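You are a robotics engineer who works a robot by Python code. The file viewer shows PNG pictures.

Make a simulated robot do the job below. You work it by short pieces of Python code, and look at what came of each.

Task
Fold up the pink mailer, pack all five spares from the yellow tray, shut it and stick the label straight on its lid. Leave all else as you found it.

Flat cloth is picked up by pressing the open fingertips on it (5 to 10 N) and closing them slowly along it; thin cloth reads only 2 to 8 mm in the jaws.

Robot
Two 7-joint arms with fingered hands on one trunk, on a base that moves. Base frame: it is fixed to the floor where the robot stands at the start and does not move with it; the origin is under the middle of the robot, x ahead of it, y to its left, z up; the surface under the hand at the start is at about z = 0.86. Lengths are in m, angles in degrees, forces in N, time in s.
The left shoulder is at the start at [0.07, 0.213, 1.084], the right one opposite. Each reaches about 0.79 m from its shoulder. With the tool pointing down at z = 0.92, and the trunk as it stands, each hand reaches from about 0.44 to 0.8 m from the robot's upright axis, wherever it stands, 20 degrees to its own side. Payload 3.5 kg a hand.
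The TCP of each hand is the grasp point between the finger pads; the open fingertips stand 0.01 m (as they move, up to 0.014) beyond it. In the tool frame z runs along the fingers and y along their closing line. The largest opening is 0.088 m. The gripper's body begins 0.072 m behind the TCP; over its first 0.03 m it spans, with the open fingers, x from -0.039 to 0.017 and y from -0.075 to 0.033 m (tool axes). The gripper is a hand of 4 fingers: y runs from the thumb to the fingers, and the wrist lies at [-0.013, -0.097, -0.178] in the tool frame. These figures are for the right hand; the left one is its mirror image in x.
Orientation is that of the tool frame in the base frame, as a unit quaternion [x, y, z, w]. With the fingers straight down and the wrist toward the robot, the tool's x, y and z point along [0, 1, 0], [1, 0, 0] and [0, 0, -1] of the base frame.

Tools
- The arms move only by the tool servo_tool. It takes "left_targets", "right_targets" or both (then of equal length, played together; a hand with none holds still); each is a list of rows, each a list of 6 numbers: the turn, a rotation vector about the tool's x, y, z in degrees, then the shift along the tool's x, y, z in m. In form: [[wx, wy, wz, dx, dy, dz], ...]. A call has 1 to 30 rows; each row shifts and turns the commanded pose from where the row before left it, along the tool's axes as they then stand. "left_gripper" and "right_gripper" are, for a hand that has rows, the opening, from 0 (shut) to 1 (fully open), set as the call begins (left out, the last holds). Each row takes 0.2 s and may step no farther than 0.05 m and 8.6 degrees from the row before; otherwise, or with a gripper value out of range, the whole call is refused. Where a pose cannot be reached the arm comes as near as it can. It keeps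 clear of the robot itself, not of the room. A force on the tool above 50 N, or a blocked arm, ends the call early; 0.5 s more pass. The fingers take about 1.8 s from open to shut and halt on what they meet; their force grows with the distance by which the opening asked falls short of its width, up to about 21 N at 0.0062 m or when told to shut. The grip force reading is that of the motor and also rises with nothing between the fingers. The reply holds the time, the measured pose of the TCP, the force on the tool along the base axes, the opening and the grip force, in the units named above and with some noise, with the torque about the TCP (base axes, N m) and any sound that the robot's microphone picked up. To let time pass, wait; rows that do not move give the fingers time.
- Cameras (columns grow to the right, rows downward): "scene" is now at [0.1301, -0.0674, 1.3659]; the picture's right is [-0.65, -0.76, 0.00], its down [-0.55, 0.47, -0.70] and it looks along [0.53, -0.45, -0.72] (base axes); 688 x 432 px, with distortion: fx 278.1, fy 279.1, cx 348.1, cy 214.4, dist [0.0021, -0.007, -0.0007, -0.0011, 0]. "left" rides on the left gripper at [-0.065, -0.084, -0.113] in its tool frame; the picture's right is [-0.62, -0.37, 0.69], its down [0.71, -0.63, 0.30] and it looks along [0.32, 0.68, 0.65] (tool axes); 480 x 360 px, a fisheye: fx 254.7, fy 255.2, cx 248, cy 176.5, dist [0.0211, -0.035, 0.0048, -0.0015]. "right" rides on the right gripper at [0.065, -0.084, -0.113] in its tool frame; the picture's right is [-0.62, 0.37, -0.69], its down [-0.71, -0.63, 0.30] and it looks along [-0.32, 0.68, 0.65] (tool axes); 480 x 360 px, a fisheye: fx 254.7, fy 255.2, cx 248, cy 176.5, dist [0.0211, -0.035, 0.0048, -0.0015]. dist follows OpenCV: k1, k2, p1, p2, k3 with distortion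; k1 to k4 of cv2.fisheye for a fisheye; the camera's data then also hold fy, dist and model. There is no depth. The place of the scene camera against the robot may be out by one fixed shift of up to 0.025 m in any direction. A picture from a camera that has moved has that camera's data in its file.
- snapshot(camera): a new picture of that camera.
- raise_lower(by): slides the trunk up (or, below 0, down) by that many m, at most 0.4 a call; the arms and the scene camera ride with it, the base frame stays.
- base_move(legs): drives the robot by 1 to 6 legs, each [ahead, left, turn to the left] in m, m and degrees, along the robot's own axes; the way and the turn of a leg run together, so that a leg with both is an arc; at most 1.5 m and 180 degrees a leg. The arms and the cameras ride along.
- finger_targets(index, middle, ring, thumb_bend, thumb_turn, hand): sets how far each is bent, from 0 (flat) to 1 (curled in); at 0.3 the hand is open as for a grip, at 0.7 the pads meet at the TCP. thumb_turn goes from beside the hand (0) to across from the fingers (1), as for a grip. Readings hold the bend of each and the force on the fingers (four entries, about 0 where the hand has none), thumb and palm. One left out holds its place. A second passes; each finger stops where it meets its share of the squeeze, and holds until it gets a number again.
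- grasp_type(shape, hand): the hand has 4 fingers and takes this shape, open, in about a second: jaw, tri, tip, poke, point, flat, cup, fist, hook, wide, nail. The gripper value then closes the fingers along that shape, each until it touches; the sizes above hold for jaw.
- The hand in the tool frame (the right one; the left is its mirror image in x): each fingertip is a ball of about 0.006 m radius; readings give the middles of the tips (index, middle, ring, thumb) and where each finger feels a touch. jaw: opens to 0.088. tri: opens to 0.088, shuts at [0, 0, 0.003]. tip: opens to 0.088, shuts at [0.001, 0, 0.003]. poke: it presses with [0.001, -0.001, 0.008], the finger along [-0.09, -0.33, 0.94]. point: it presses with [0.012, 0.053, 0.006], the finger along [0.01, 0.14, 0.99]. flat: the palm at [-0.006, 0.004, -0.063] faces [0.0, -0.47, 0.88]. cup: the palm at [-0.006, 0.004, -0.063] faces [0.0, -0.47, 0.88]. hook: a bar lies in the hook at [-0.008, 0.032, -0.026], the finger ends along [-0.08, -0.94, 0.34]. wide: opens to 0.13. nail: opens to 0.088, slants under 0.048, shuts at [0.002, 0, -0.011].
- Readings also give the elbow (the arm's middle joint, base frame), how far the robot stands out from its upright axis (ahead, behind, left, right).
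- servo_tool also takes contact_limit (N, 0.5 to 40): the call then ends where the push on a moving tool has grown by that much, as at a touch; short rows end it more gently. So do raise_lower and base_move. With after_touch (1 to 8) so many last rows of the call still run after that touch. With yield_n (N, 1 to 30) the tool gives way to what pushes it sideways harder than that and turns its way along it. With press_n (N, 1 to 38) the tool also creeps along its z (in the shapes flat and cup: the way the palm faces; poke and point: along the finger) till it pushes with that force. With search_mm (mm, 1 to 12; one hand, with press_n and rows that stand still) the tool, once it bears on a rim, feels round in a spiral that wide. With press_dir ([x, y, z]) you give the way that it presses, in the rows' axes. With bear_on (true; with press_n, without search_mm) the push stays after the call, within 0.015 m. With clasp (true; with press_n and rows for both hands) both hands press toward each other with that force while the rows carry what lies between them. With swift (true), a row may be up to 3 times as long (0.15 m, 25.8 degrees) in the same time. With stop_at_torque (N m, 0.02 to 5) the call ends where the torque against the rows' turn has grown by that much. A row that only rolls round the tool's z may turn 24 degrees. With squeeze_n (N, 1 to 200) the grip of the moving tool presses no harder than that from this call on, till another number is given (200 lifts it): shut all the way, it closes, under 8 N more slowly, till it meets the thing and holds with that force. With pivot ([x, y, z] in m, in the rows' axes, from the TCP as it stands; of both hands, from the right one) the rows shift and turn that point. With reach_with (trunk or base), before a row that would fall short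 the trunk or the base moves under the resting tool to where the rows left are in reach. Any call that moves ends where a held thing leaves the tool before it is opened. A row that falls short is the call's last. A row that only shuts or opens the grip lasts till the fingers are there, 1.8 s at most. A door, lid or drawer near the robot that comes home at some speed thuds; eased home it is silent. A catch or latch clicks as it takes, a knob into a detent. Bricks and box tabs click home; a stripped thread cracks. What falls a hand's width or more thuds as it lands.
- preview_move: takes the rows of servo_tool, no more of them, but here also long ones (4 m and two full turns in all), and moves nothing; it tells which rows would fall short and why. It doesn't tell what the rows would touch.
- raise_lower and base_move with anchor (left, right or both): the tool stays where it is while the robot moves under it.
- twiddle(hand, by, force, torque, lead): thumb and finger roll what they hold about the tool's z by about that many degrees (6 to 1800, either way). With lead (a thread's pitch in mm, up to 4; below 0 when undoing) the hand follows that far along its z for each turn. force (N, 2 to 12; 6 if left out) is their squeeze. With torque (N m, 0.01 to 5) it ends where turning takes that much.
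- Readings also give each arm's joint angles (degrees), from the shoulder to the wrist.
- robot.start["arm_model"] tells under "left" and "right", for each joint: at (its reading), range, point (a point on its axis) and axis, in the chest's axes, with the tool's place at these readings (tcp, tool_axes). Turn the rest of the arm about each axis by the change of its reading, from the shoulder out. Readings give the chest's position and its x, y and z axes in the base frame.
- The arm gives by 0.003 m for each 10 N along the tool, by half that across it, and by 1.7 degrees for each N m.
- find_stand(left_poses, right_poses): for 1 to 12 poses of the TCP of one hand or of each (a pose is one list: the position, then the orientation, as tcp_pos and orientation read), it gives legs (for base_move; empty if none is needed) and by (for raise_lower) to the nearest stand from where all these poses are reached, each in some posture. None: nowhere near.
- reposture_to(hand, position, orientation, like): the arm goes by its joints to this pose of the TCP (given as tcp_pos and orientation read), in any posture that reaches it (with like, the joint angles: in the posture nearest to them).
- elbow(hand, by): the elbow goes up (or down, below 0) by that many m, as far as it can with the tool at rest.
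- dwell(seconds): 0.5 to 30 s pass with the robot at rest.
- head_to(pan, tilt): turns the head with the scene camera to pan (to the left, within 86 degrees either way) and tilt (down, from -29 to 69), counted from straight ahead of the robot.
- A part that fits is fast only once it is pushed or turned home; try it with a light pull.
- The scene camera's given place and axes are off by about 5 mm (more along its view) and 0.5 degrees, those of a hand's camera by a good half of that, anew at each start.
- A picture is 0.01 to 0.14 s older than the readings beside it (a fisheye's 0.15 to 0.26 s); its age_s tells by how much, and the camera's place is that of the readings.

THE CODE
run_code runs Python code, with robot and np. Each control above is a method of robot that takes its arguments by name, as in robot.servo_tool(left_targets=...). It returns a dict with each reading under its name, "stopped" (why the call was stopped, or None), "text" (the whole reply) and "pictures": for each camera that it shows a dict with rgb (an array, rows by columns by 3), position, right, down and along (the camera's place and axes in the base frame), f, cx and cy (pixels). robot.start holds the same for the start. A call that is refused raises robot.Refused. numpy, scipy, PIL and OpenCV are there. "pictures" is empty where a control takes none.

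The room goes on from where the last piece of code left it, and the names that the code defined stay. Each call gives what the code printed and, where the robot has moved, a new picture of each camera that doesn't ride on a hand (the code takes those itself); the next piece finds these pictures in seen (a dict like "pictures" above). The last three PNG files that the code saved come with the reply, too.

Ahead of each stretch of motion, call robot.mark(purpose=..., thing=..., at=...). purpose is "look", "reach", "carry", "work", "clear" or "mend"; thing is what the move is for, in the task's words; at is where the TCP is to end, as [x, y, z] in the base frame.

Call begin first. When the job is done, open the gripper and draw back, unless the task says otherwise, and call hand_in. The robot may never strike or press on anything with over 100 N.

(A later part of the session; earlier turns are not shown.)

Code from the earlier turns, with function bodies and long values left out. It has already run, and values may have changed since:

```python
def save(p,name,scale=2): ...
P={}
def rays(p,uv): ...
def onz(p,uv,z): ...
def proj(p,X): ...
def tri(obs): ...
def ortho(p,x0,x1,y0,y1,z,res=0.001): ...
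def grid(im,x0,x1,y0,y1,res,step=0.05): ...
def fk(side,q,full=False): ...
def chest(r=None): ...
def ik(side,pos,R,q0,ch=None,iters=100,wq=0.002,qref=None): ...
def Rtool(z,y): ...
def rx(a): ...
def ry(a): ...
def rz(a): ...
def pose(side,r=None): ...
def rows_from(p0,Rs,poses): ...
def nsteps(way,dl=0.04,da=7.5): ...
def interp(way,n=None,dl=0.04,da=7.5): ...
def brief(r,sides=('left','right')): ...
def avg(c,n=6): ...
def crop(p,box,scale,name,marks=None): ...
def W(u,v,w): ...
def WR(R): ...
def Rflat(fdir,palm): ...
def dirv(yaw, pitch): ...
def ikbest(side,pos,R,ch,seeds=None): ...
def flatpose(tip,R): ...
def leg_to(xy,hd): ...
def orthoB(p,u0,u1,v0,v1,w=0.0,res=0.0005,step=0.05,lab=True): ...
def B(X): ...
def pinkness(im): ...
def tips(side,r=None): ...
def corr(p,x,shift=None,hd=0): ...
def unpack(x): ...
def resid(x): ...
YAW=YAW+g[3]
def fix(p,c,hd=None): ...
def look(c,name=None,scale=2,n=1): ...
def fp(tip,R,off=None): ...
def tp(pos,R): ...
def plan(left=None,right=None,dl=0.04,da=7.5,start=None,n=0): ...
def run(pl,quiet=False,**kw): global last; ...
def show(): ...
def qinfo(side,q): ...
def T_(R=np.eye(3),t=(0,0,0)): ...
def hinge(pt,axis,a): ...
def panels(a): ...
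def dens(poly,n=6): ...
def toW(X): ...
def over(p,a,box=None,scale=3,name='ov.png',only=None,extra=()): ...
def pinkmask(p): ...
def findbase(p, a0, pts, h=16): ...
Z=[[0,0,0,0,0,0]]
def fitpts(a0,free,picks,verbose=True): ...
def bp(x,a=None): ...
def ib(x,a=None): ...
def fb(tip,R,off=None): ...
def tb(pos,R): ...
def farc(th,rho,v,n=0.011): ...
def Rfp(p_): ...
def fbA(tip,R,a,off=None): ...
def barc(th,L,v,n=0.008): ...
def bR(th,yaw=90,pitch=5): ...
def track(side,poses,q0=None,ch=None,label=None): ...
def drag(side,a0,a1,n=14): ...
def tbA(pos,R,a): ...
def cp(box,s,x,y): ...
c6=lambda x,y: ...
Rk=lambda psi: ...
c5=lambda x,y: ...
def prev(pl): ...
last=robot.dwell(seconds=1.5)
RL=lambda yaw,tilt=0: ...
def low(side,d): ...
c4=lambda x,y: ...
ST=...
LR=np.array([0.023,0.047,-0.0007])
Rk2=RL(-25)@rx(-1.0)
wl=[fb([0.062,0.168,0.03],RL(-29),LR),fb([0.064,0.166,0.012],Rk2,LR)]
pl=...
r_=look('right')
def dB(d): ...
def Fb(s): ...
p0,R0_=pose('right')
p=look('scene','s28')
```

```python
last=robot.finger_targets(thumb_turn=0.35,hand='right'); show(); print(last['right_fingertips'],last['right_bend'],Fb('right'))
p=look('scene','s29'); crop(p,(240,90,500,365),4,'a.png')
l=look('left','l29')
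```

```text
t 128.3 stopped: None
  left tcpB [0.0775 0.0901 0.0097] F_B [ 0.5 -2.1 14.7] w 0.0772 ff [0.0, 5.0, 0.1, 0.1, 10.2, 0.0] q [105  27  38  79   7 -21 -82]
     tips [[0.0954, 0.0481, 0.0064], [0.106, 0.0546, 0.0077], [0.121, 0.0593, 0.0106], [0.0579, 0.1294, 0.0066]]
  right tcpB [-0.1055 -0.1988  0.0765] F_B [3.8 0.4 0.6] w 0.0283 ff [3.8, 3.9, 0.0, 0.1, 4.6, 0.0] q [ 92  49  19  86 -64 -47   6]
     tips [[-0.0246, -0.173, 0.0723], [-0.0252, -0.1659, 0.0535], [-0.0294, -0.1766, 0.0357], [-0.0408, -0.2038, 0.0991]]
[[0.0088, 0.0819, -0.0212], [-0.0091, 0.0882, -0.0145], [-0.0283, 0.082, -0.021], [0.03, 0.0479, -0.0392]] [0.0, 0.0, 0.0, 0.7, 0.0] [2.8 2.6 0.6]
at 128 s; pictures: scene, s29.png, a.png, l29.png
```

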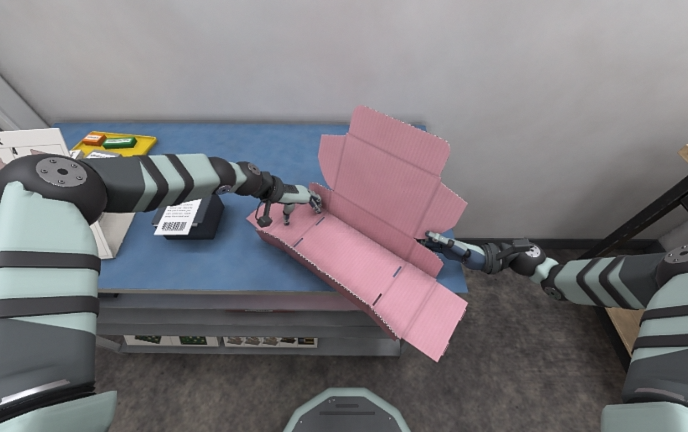

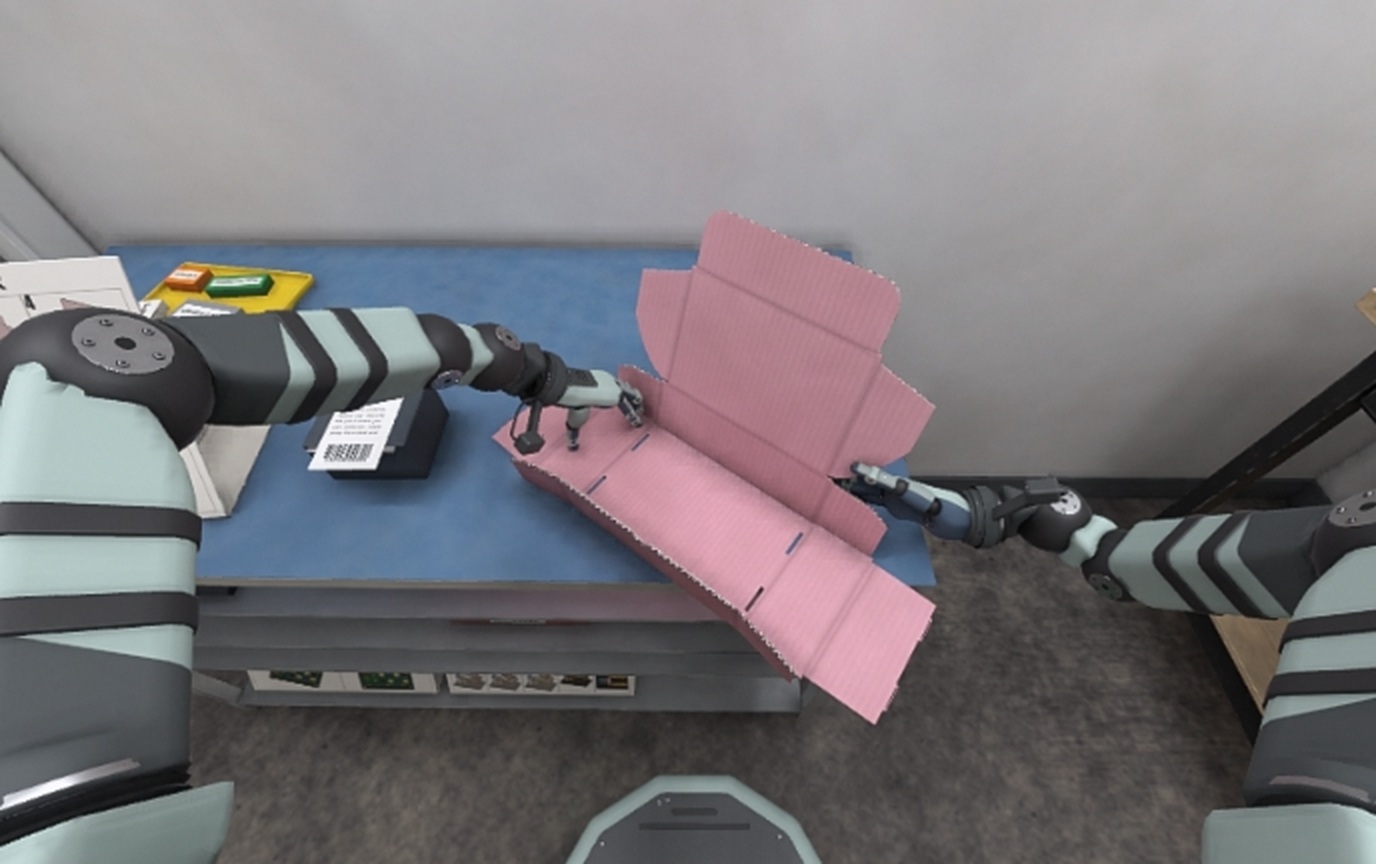

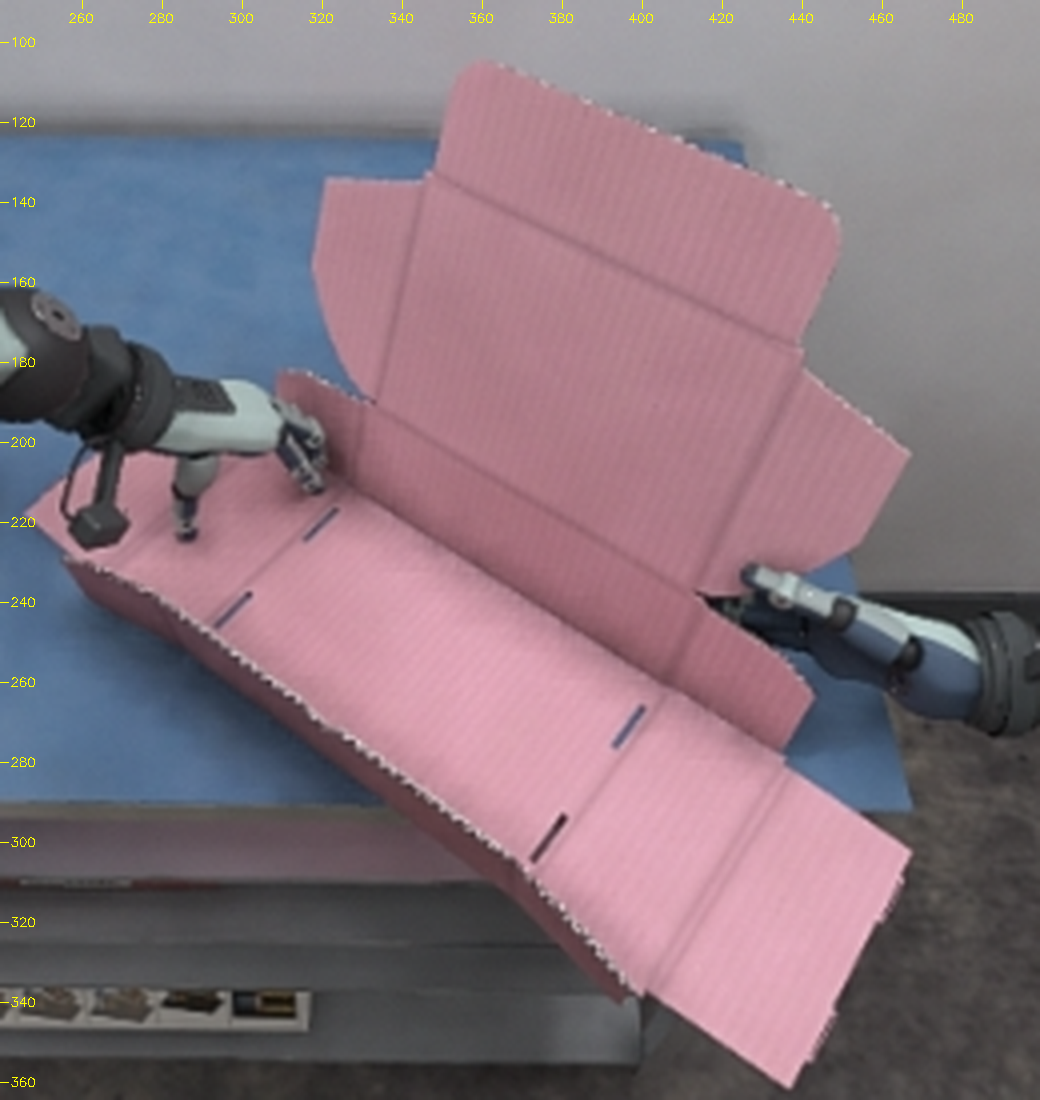

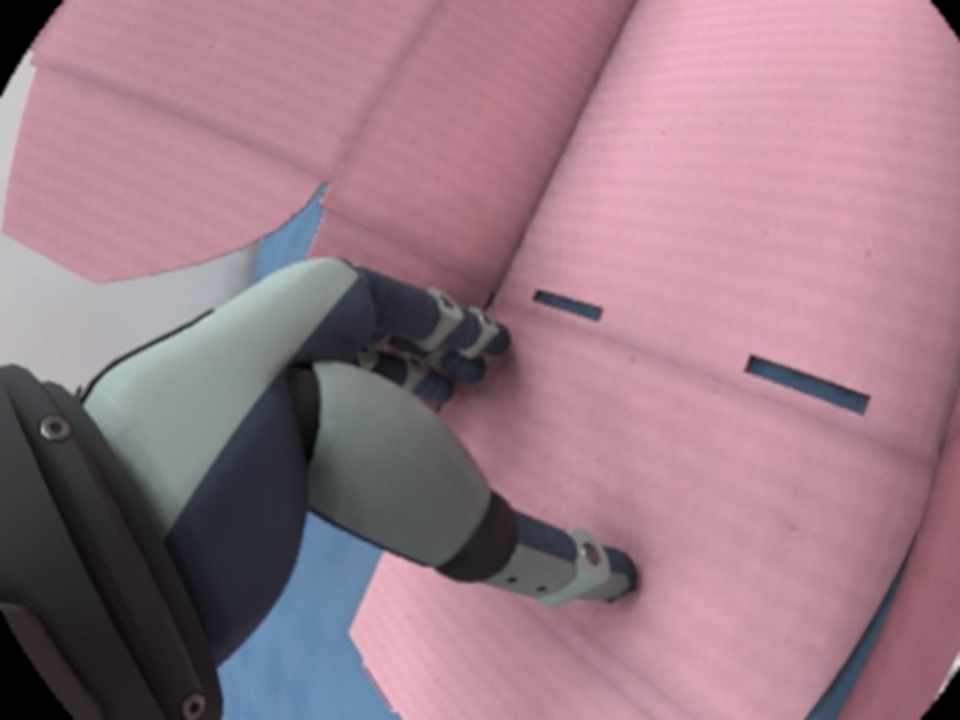

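```python
p=P['s29']; l=P['l29']; c4=lambda x,y:cp((240,90),4,x,y)
ST=fitpts(dict(ST,back=78,wingR=-10),['u','v','yaw','back','lid','wingR','ebR'],[(p,'inL',1,c4(24,512)),(p,'inR',2,c4(912,852)),(p,'inR',1,c4(792,1088)),(p,'wingR',5,c4(911,453)),(p,'wingL',5,c4(326,178)),(p,'base',1,c4(666,686)),(p,'lid',1,c4(804,347)),(p,'lid',2,c4(426,171)),(p,'back',1,c4(697,592)),(p,'ebR',2,c4(815,693)),(l,'base',2,(494/2,295/2)),(l,'back',2,(323/2,200/2)),(l,'inL',2,(350/2,633/2))])
print(ib(B(tips('right'))),ib(B(tips('left'))),last['right_touch'])
```

```text
{'u': -0.0379, 'v': -0.0258, 'yaw': -38.2568, 'front': 82.7275, 'efL': -9.486, 'efR': -10.2406, 'back': 82.7802, 'ebL': -2.3342, 'lid': -15.6207, 'ebR': -5.3745, 'wingR': -20.8541} res [1.1, 0.8, 1.1, 0.1, 0.1, 0.6, 0.1, -0.0, -0.0, 0.4, 1.7, 0.2, 0.2, 1.3, 0.3, 0.1, 0.7, 4.0, 1.0, 0.4, -0.5, 2.1, -1.3, 2.0, 1.2, -0.2]
[[ 0.1016 -0.1074  0.0723]
 [ 0.0967 -0.1021  0.0535]
 [ 0.1001 -0.1131  0.0357]
 [ 0.108  -0.1416  0.0991]] [[ 0.0589  0.1406  0.0064]
 [ 0.0632  0.1522  0.0077]
 [ 0.0721  0.1653  0.0106]
 [-0.0209  0.1812  0.0066]] [[0.0087, 0.08, -0.0185], [-0.0092, 0.0863, -0.0113], None, [0.0288, 0.0509, -0.0422]]
at 128 s; pictures: none, as the robot has not moved
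```

```python
wr=[fb([0.094,-0.102,0.053],bR(92,90,9)),fb([0.0865,-0.102,0.053],bR(95,87,9))]
robot.mark(purpose='work',thing='stand the back wall of the pink mailer upright',at=list(wr[-1][0]))
pl=plan(right=wr,dl=0.008,da=4)
if prev(pl):
    run(pl); print(ib(B(tips('right'))),Fb('right'))
    p=look('scene','s30'); over(p,dict(ST,back=91),(240,90,500,365),4,'ov.png')
    l=look('left'); over(l,dict(ST,back=91),None,2,'ov2.png')
```

```text
4 rows: ['every row is in reach']
t 129.6 stopped: None
  left tcpB [0.0776 0.0893 0.008 ] F_B [ 0.1 -3.1 15.4] w 0.0773 ff [0.0, 4.5, 0.5, 0.0, 11.1, 0.1] q [105  27  38  79   7 -21 -82]
     tips [[0.0955, 0.0473, 0.0047], [0.1061, 0.0538, 0.006], [0.1211, 0.0585, 0.0089], [0.058, 0.1286, 0.0049]]
  right tcpB [-0.1203 -0.1736  0.0702] F_B [ 4.3 -0.7  1.8] w 0.0287 ff [3.3, 3.4, 0.0, 0.0, 3.5, 0.1] q [102  49   6 105 -59 -28 -15]
     tips [[-0.0381, -0.1621, 0.0752], [-0.035, -0.157, 0.0561], [-0.037, -0.1693, 0.0384], [-0.061, -0.1866, 0.1043]]
  ! right joints allow a turn about the tool's z of: [190.0, -50.0]
[[ 0.0842 -0.1071  0.0752]
 [ 0.0835 -0.1012  0.0561]
 [ 0.0896 -0.1121  0.0384]
 [ 0.0814 -0.1405  0.1043]] [3.8 2.1 1.8]
at 130 s; pictures: scene, s30.png, ov.png, ov2.png
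```

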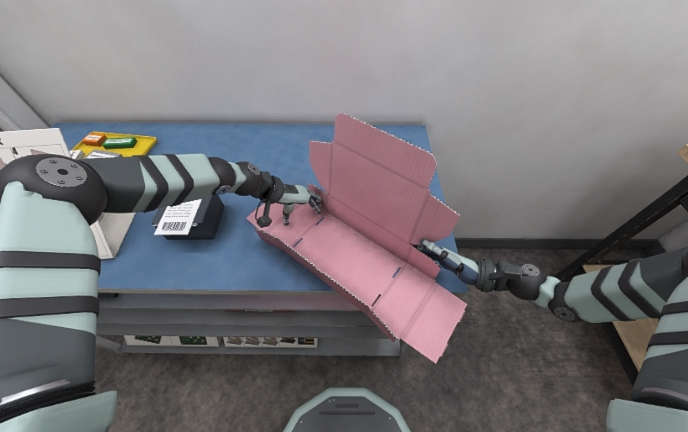

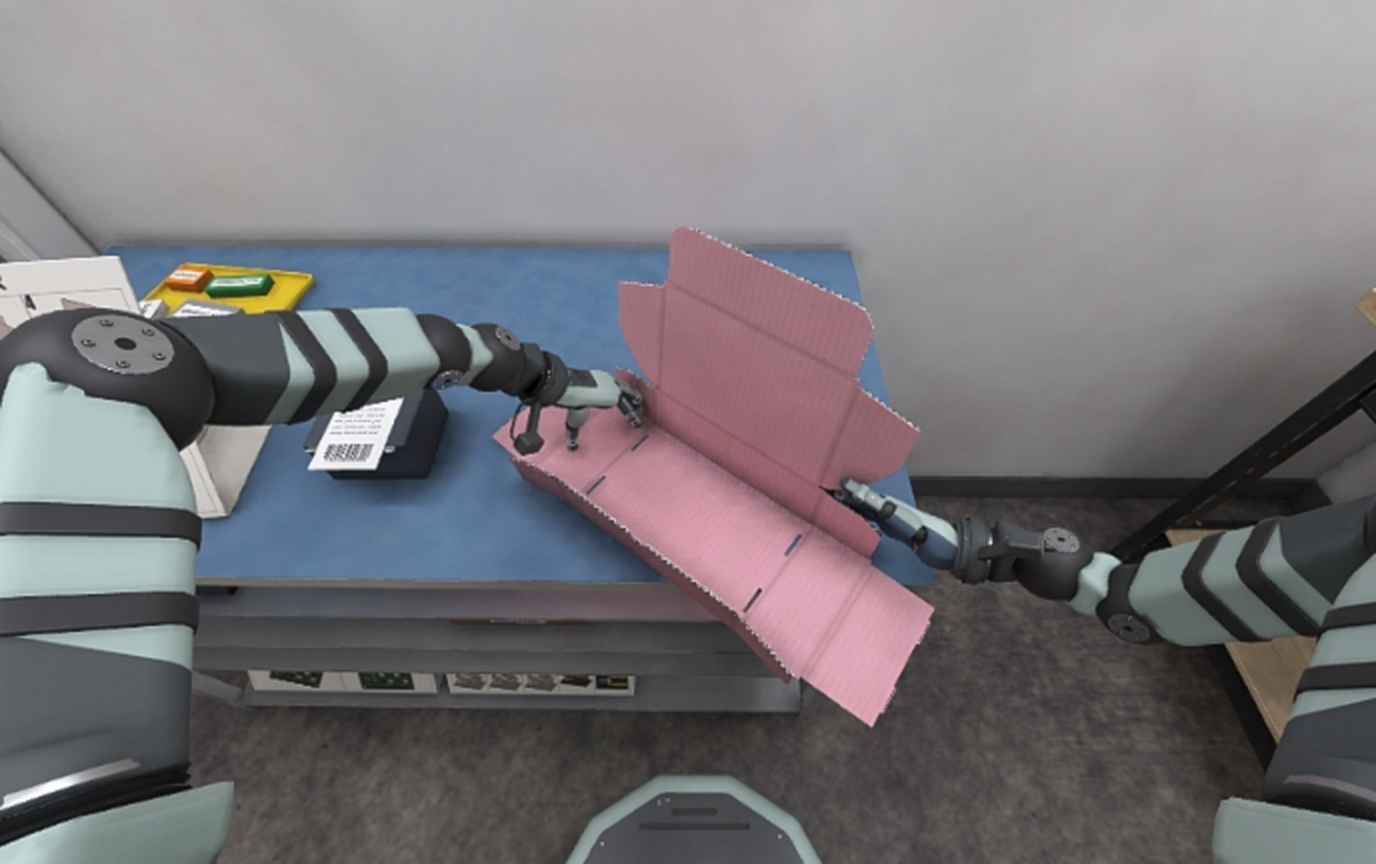

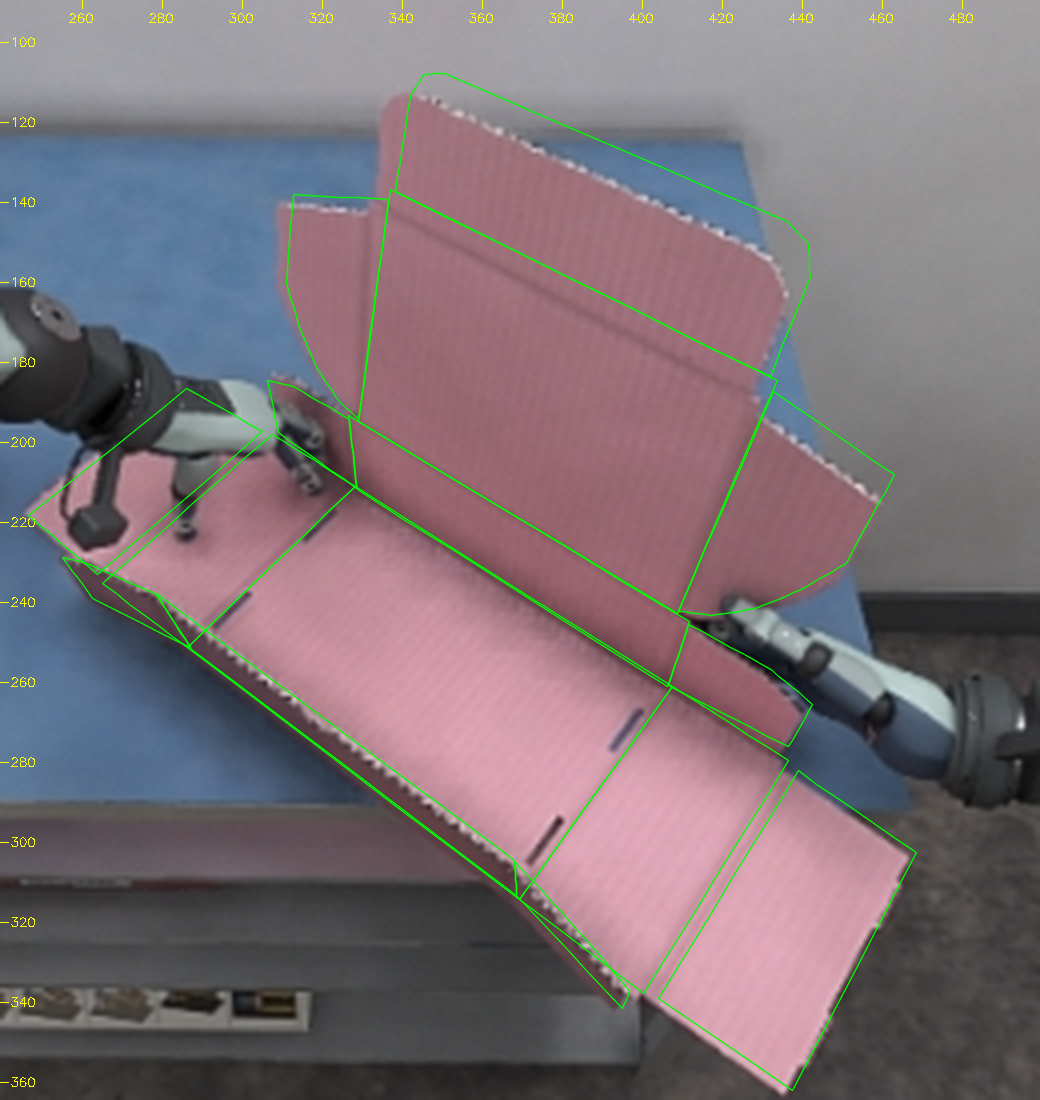

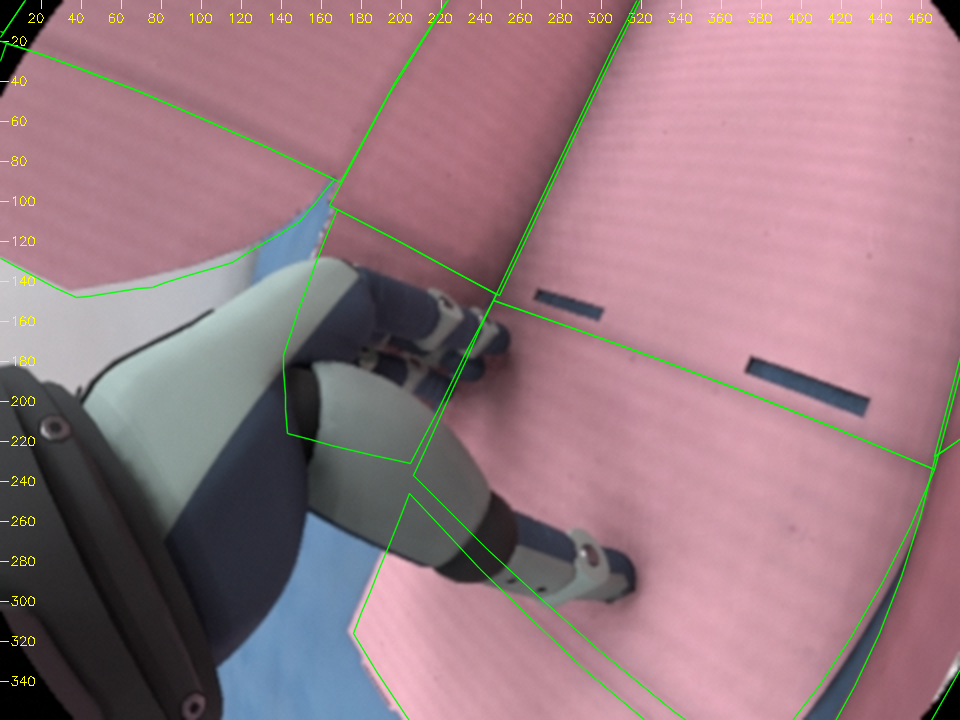

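```python
robot.mark(purpose='work',thing='bend the left back ear out to prop the back wall',at=last['left_tcp_pos'])
last=robot.finger_targets(ring=0.0,hand='left'); show(); print(last['left_bend'],ib(B(tips('left'))),Fb('left'),Fb('right'))
p=look('scene','s31'); over(p,dict(ST,back=91,lid=-11,ebL=-35),(270,150,380,260),9,'ov.png',extra=[[t] for t in tips('left')])
l=look('left'); over(l,dict(ST,back=91,lid=-11,ebL=-35),None,2,'ov2.png')
```

```text
t 130.6 stopped: None
  left tcpB [0.0774 0.0894 0.0078] F_B [-0.3 -2.6 15.7] w 0.075 ff [0.2, 5.4, 1.7, 0.0, 10.6, 0.0] q [105  27  38  79   7 -21 -82]
     tips [[0.0954, 0.0475, 0.0045], [0.1061, 0.0523, 0.0059], [0.134, 0.0409, 0.0188], [0.0586, 0.1289, 0.0034]]
  right tcpB [-0.1203 -0.1734  0.0699] F_B [ 2.8 -1.2  2.6] w 0.0287 ff [3.3, 3.6, 0.1, 0.0, 3.5, 0.1] q [102  49   6 105 -59 -28 -15]
     tips [[-0.0381, -0.162, 0.075], [-0.035, -0.1569, 0.0559], [-0.037, -0.1692, 0.0383], [-0.0611, -0.1864, 0.1041]]
[0.33, 0.34, 0.12, 0.33, 0.98] [[ 0.0593  0.1401  0.0045]
 [ 0.0647  0.1505  0.0059]
 [ 0.0937  0.1588  0.0188]
 [-0.02    0.1812  0.0034]] [ 1.4 -2.3 15.7] [2.9 0.8 2.6]
at 131 s; pictures: scene, s31.png, ov.png, ov2.png
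```

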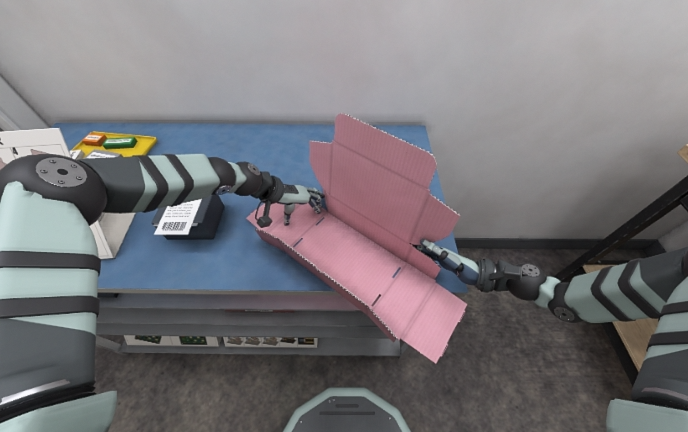

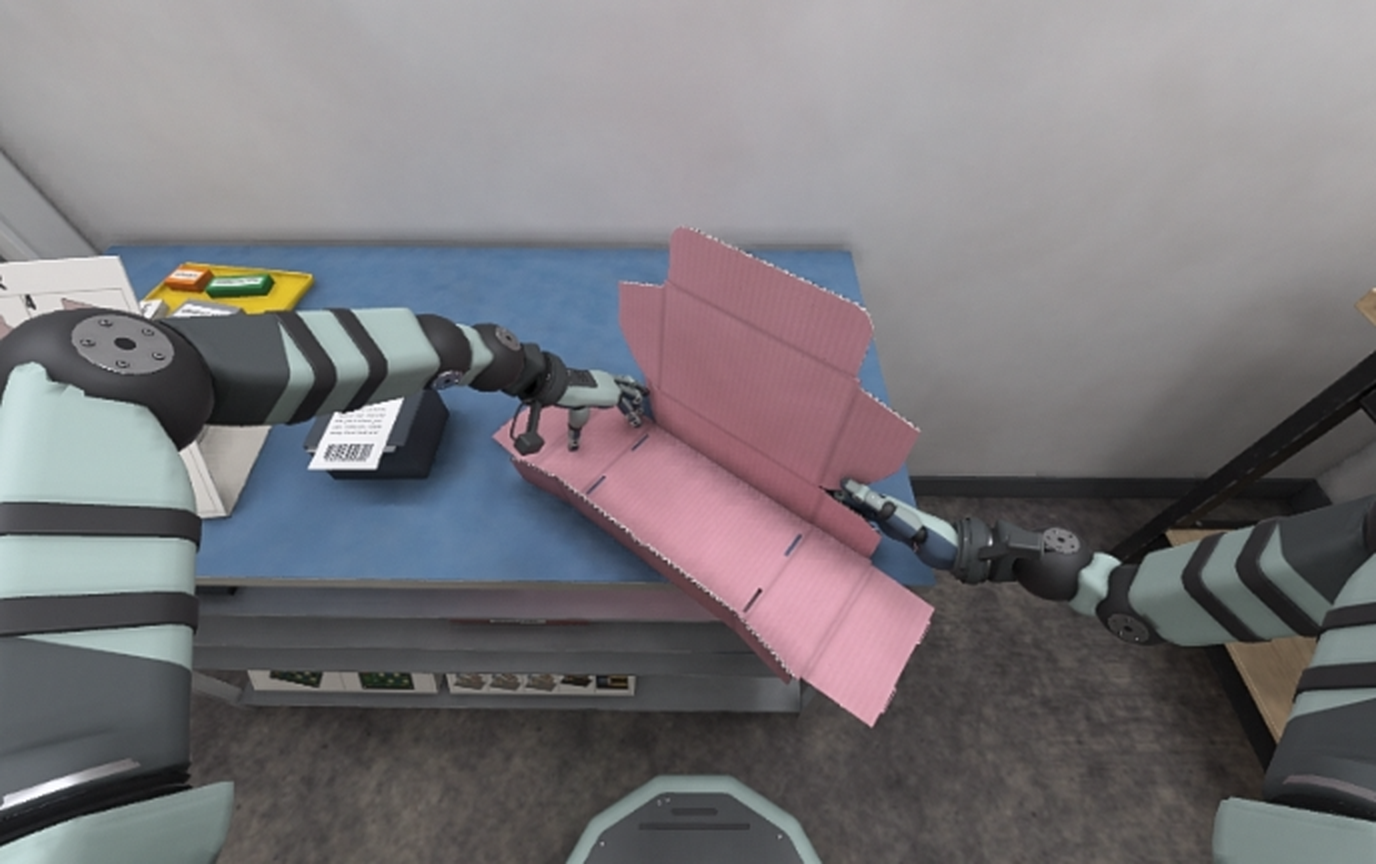

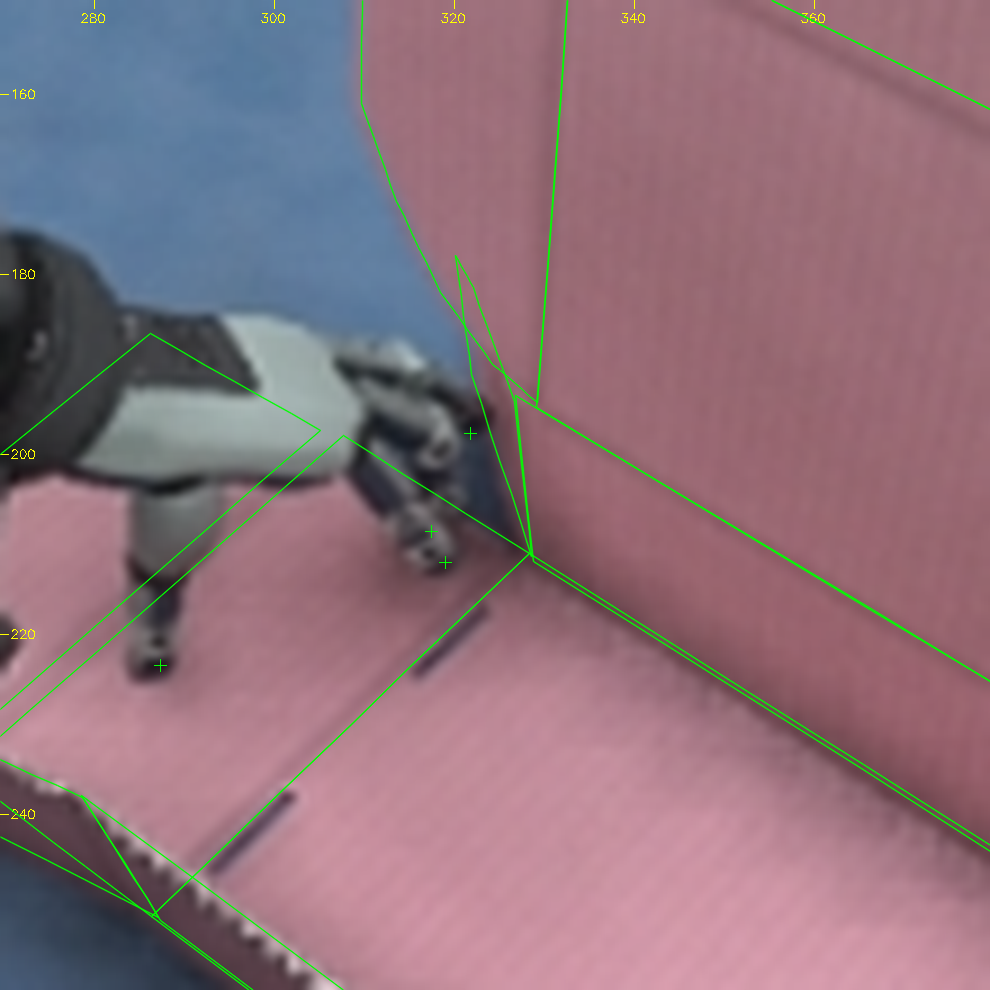

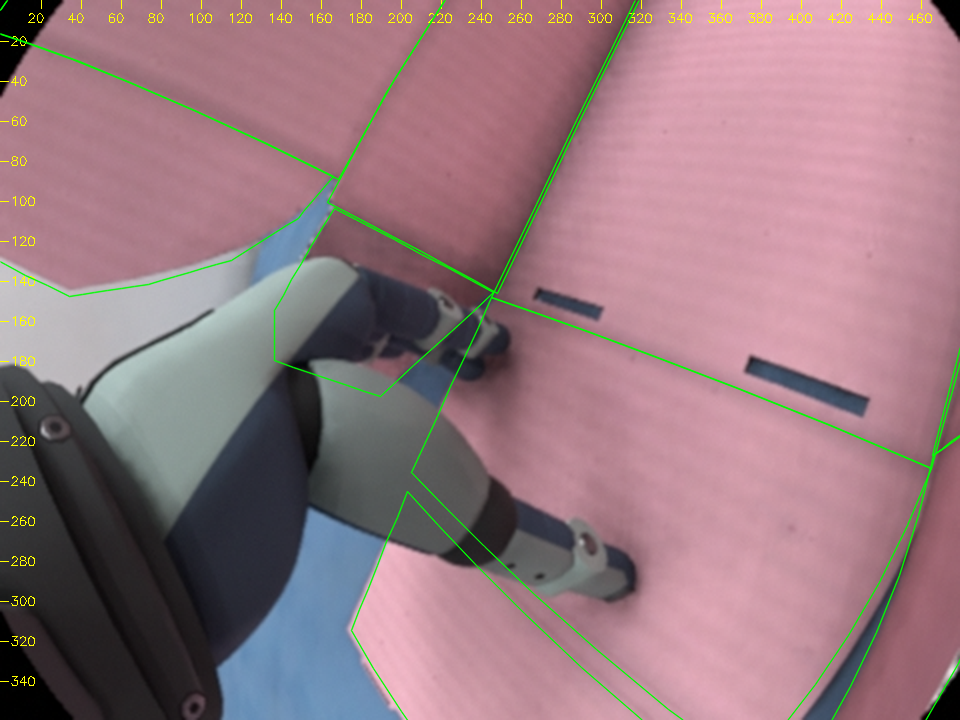

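```python
wr=[fb([0.089,-0.112,0.042],bR(94,87,11)),fb([0.098,-0.14,0.04],bR(92,87,13)),fb([0.112,-0.17,0.039],bR(90,87,15))]
robot.mark(purpose='reach',thing='right back ear of the pink mailer',at=list(wr[-1][0]))
pl=plan(right=wr,dl=0.011,da=4)
if prev(pl):
    run(pl); print(ib(B(tips('right'))),Fb('right'),last['left_bend'],last['right_bend'],ib(B(tips('left'))))
    p=look('scene','s32'); over(p,dict(ST,back=85,lid=-11,ebL=-40),(240,90,500,365),4,'ov.png')
    r_=look('right','r32'); over(r_,dict(ST,back=85,lid=-11,ebL=-40),None,2,'ov2.png')
```

```text
7 rows: ['every row is in reach']
t 132.2 stopped: stopped in row 5 (right hand): the held thing left the tool; the commanded pose is now the measured one
  left tcpB [0.0779 0.0888 0.0086] F_B [-1.7  0.5  1.5] w 0.0768 ff [0.0, 1.4, 2.1, 0.1, 1.4, 0.1] q [105  27  38  79   7 -20 -82]
     tips [[0.0959, 0.0469, 0.0053], [0.1082, 0.0519, 0.0059], [0.1378, 0.0326, 0.0261], [0.0562, 0.1294, 0.005]]
  right tcpB [-0.1343 -0.1959  0.059 ] F_B [ 0.6 -0.9  0.8] w 0.0257 ff [0.8, 0.0, 0.1, 0.0, 0.1, 0.0] q [103  51   3 104 -58 -32 -13]
     tips [[-0.0559, -0.183, 0.0577], [-0.0533, -0.1777, 0.0392], [-0.0535, -0.1917, 0.0214], [-0.0715, -0.2105, 0.084]]
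  ! right joints allow a turn about the tool's z of: [180.0, -50.0]
  ! stopped in row 5 (right hand): the held thing left the tool; the commanded pose is now the measured one
[[ 0.0832 -0.1345  0.0577]
 [ 0.082  -0.1288  0.0392]
 [ 0.0905 -0.14    0.0214]
 [ 0.088  -0.1658  0.084 ]] [ 1.  -0.3  0.8] [0.33, 0.33, 0.05, 0.33, 0.98] [0.04, 0.03, 0.0, 0.71, 0.0] [[ 0.06    0.1399  0.0053]
 [ 0.0666  0.1515  0.0059]
 [ 0.1018  0.1547  0.0261]
 [-0.0221  0.1801  0.005 ]]
at 132 s; pictures: scene, ov.png, r32.png, ov2.png
```

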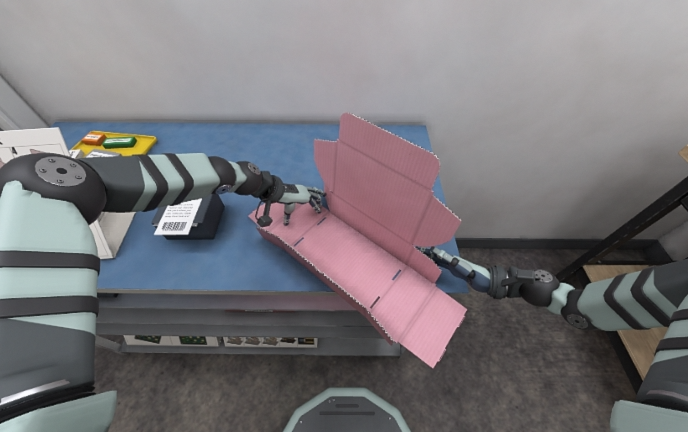

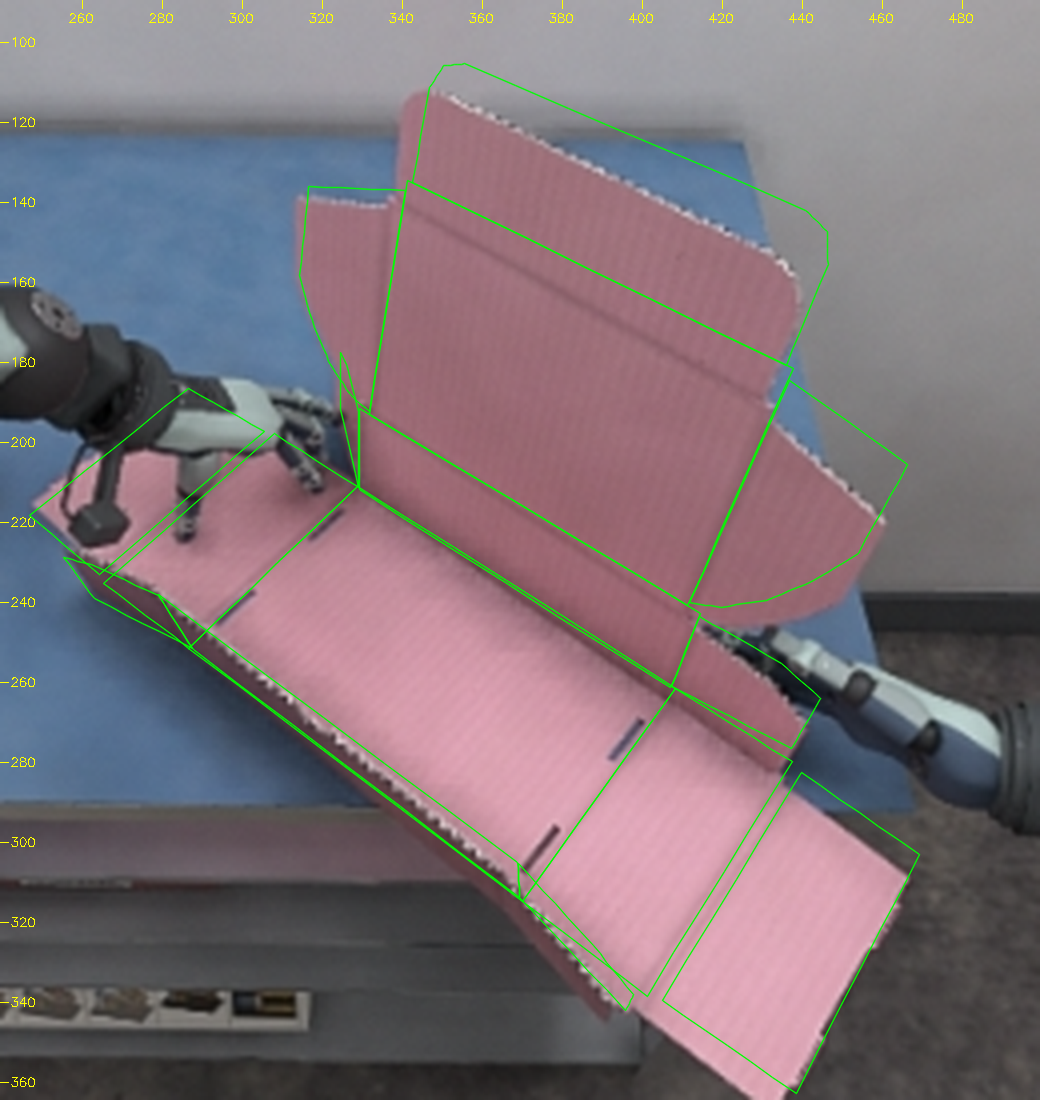

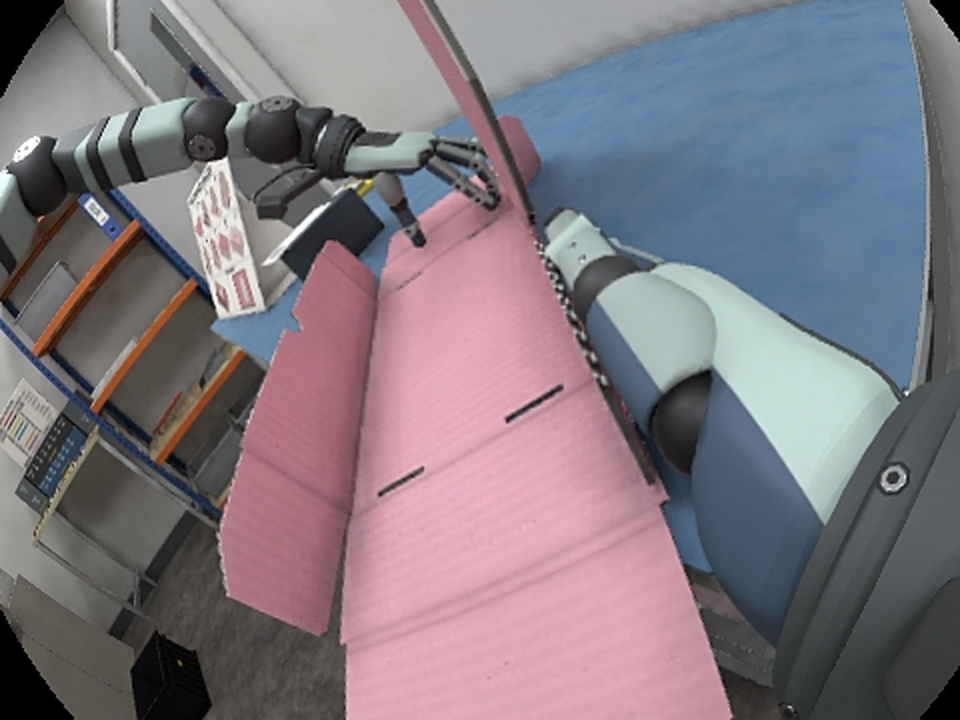

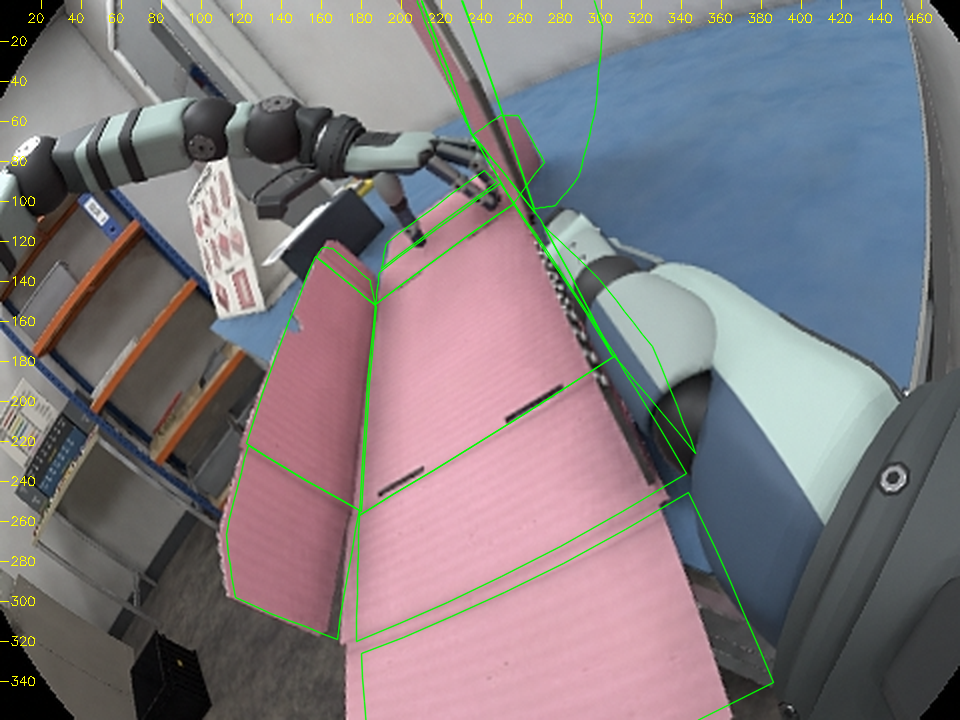

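```python
wr=[fb([0.097,-0.145,0.04],bR(92,87,14)),fb([0.108,-0.172,0.039],bR(90,87,15))]
pl=plan(right=wr,dl=0.012,da=4)
if prev(pl):
    run(pl); print(ib(B(tips('right'))),Fb('right'),last['right_bend'])
    p=look('scene','s33'); crop(p,(240,90,500,375),4,'a.png')
    r_=look('right','r33')
```

```text
4 rows: ['every row is in reach']
t 134.1 stopped: None
  left tcpB [0.0775 0.0888 0.009 ] F_B [0.4 0.8 3. ] w 0.0773 ff [0.5, 1.9, 1.5, 0.1, 1.0, 0.0] q [105  27  38  79   7 -20 -82]
     tips [[0.0956, 0.0469, 0.0058], [0.1069, 0.0527, 0.0068], [0.1393, 0.0301, 0.0303], [0.0554, 0.13, 0.0061]]
  right tcpB [-0.145  -0.2404  0.0643] F_B [-0.3  0.1 -0.3] w 0.0257 ff [0.0, 0.1, 0.1, 0.0, 0.0, 0.0] q [109  56  -4 102 -58 -38  -9]
     tips [[-0.0678, -0.2272, 0.0593], [-0.0649, -0.224, 0.0396], [-0.0665, -0.2382, 0.0219], [-0.0811, -0.2558, 0.0858]]
  ! right joints allow a turn about the tool's z of: [170.0, -40.0]
[[ 0.1012 -0.1766  0.0593]
 [ 0.1015 -0.1723  0.0396]
 [ 0.109  -0.1845  0.0219]
 [ 0.1085 -0.2074  0.0858]] [-0.3 -0.1 -0.3] [0.05, 0.03, 0.0, 0.71, 0.0]
at 134 s; pictures: scene, s33.png, a.png, r33.png
```

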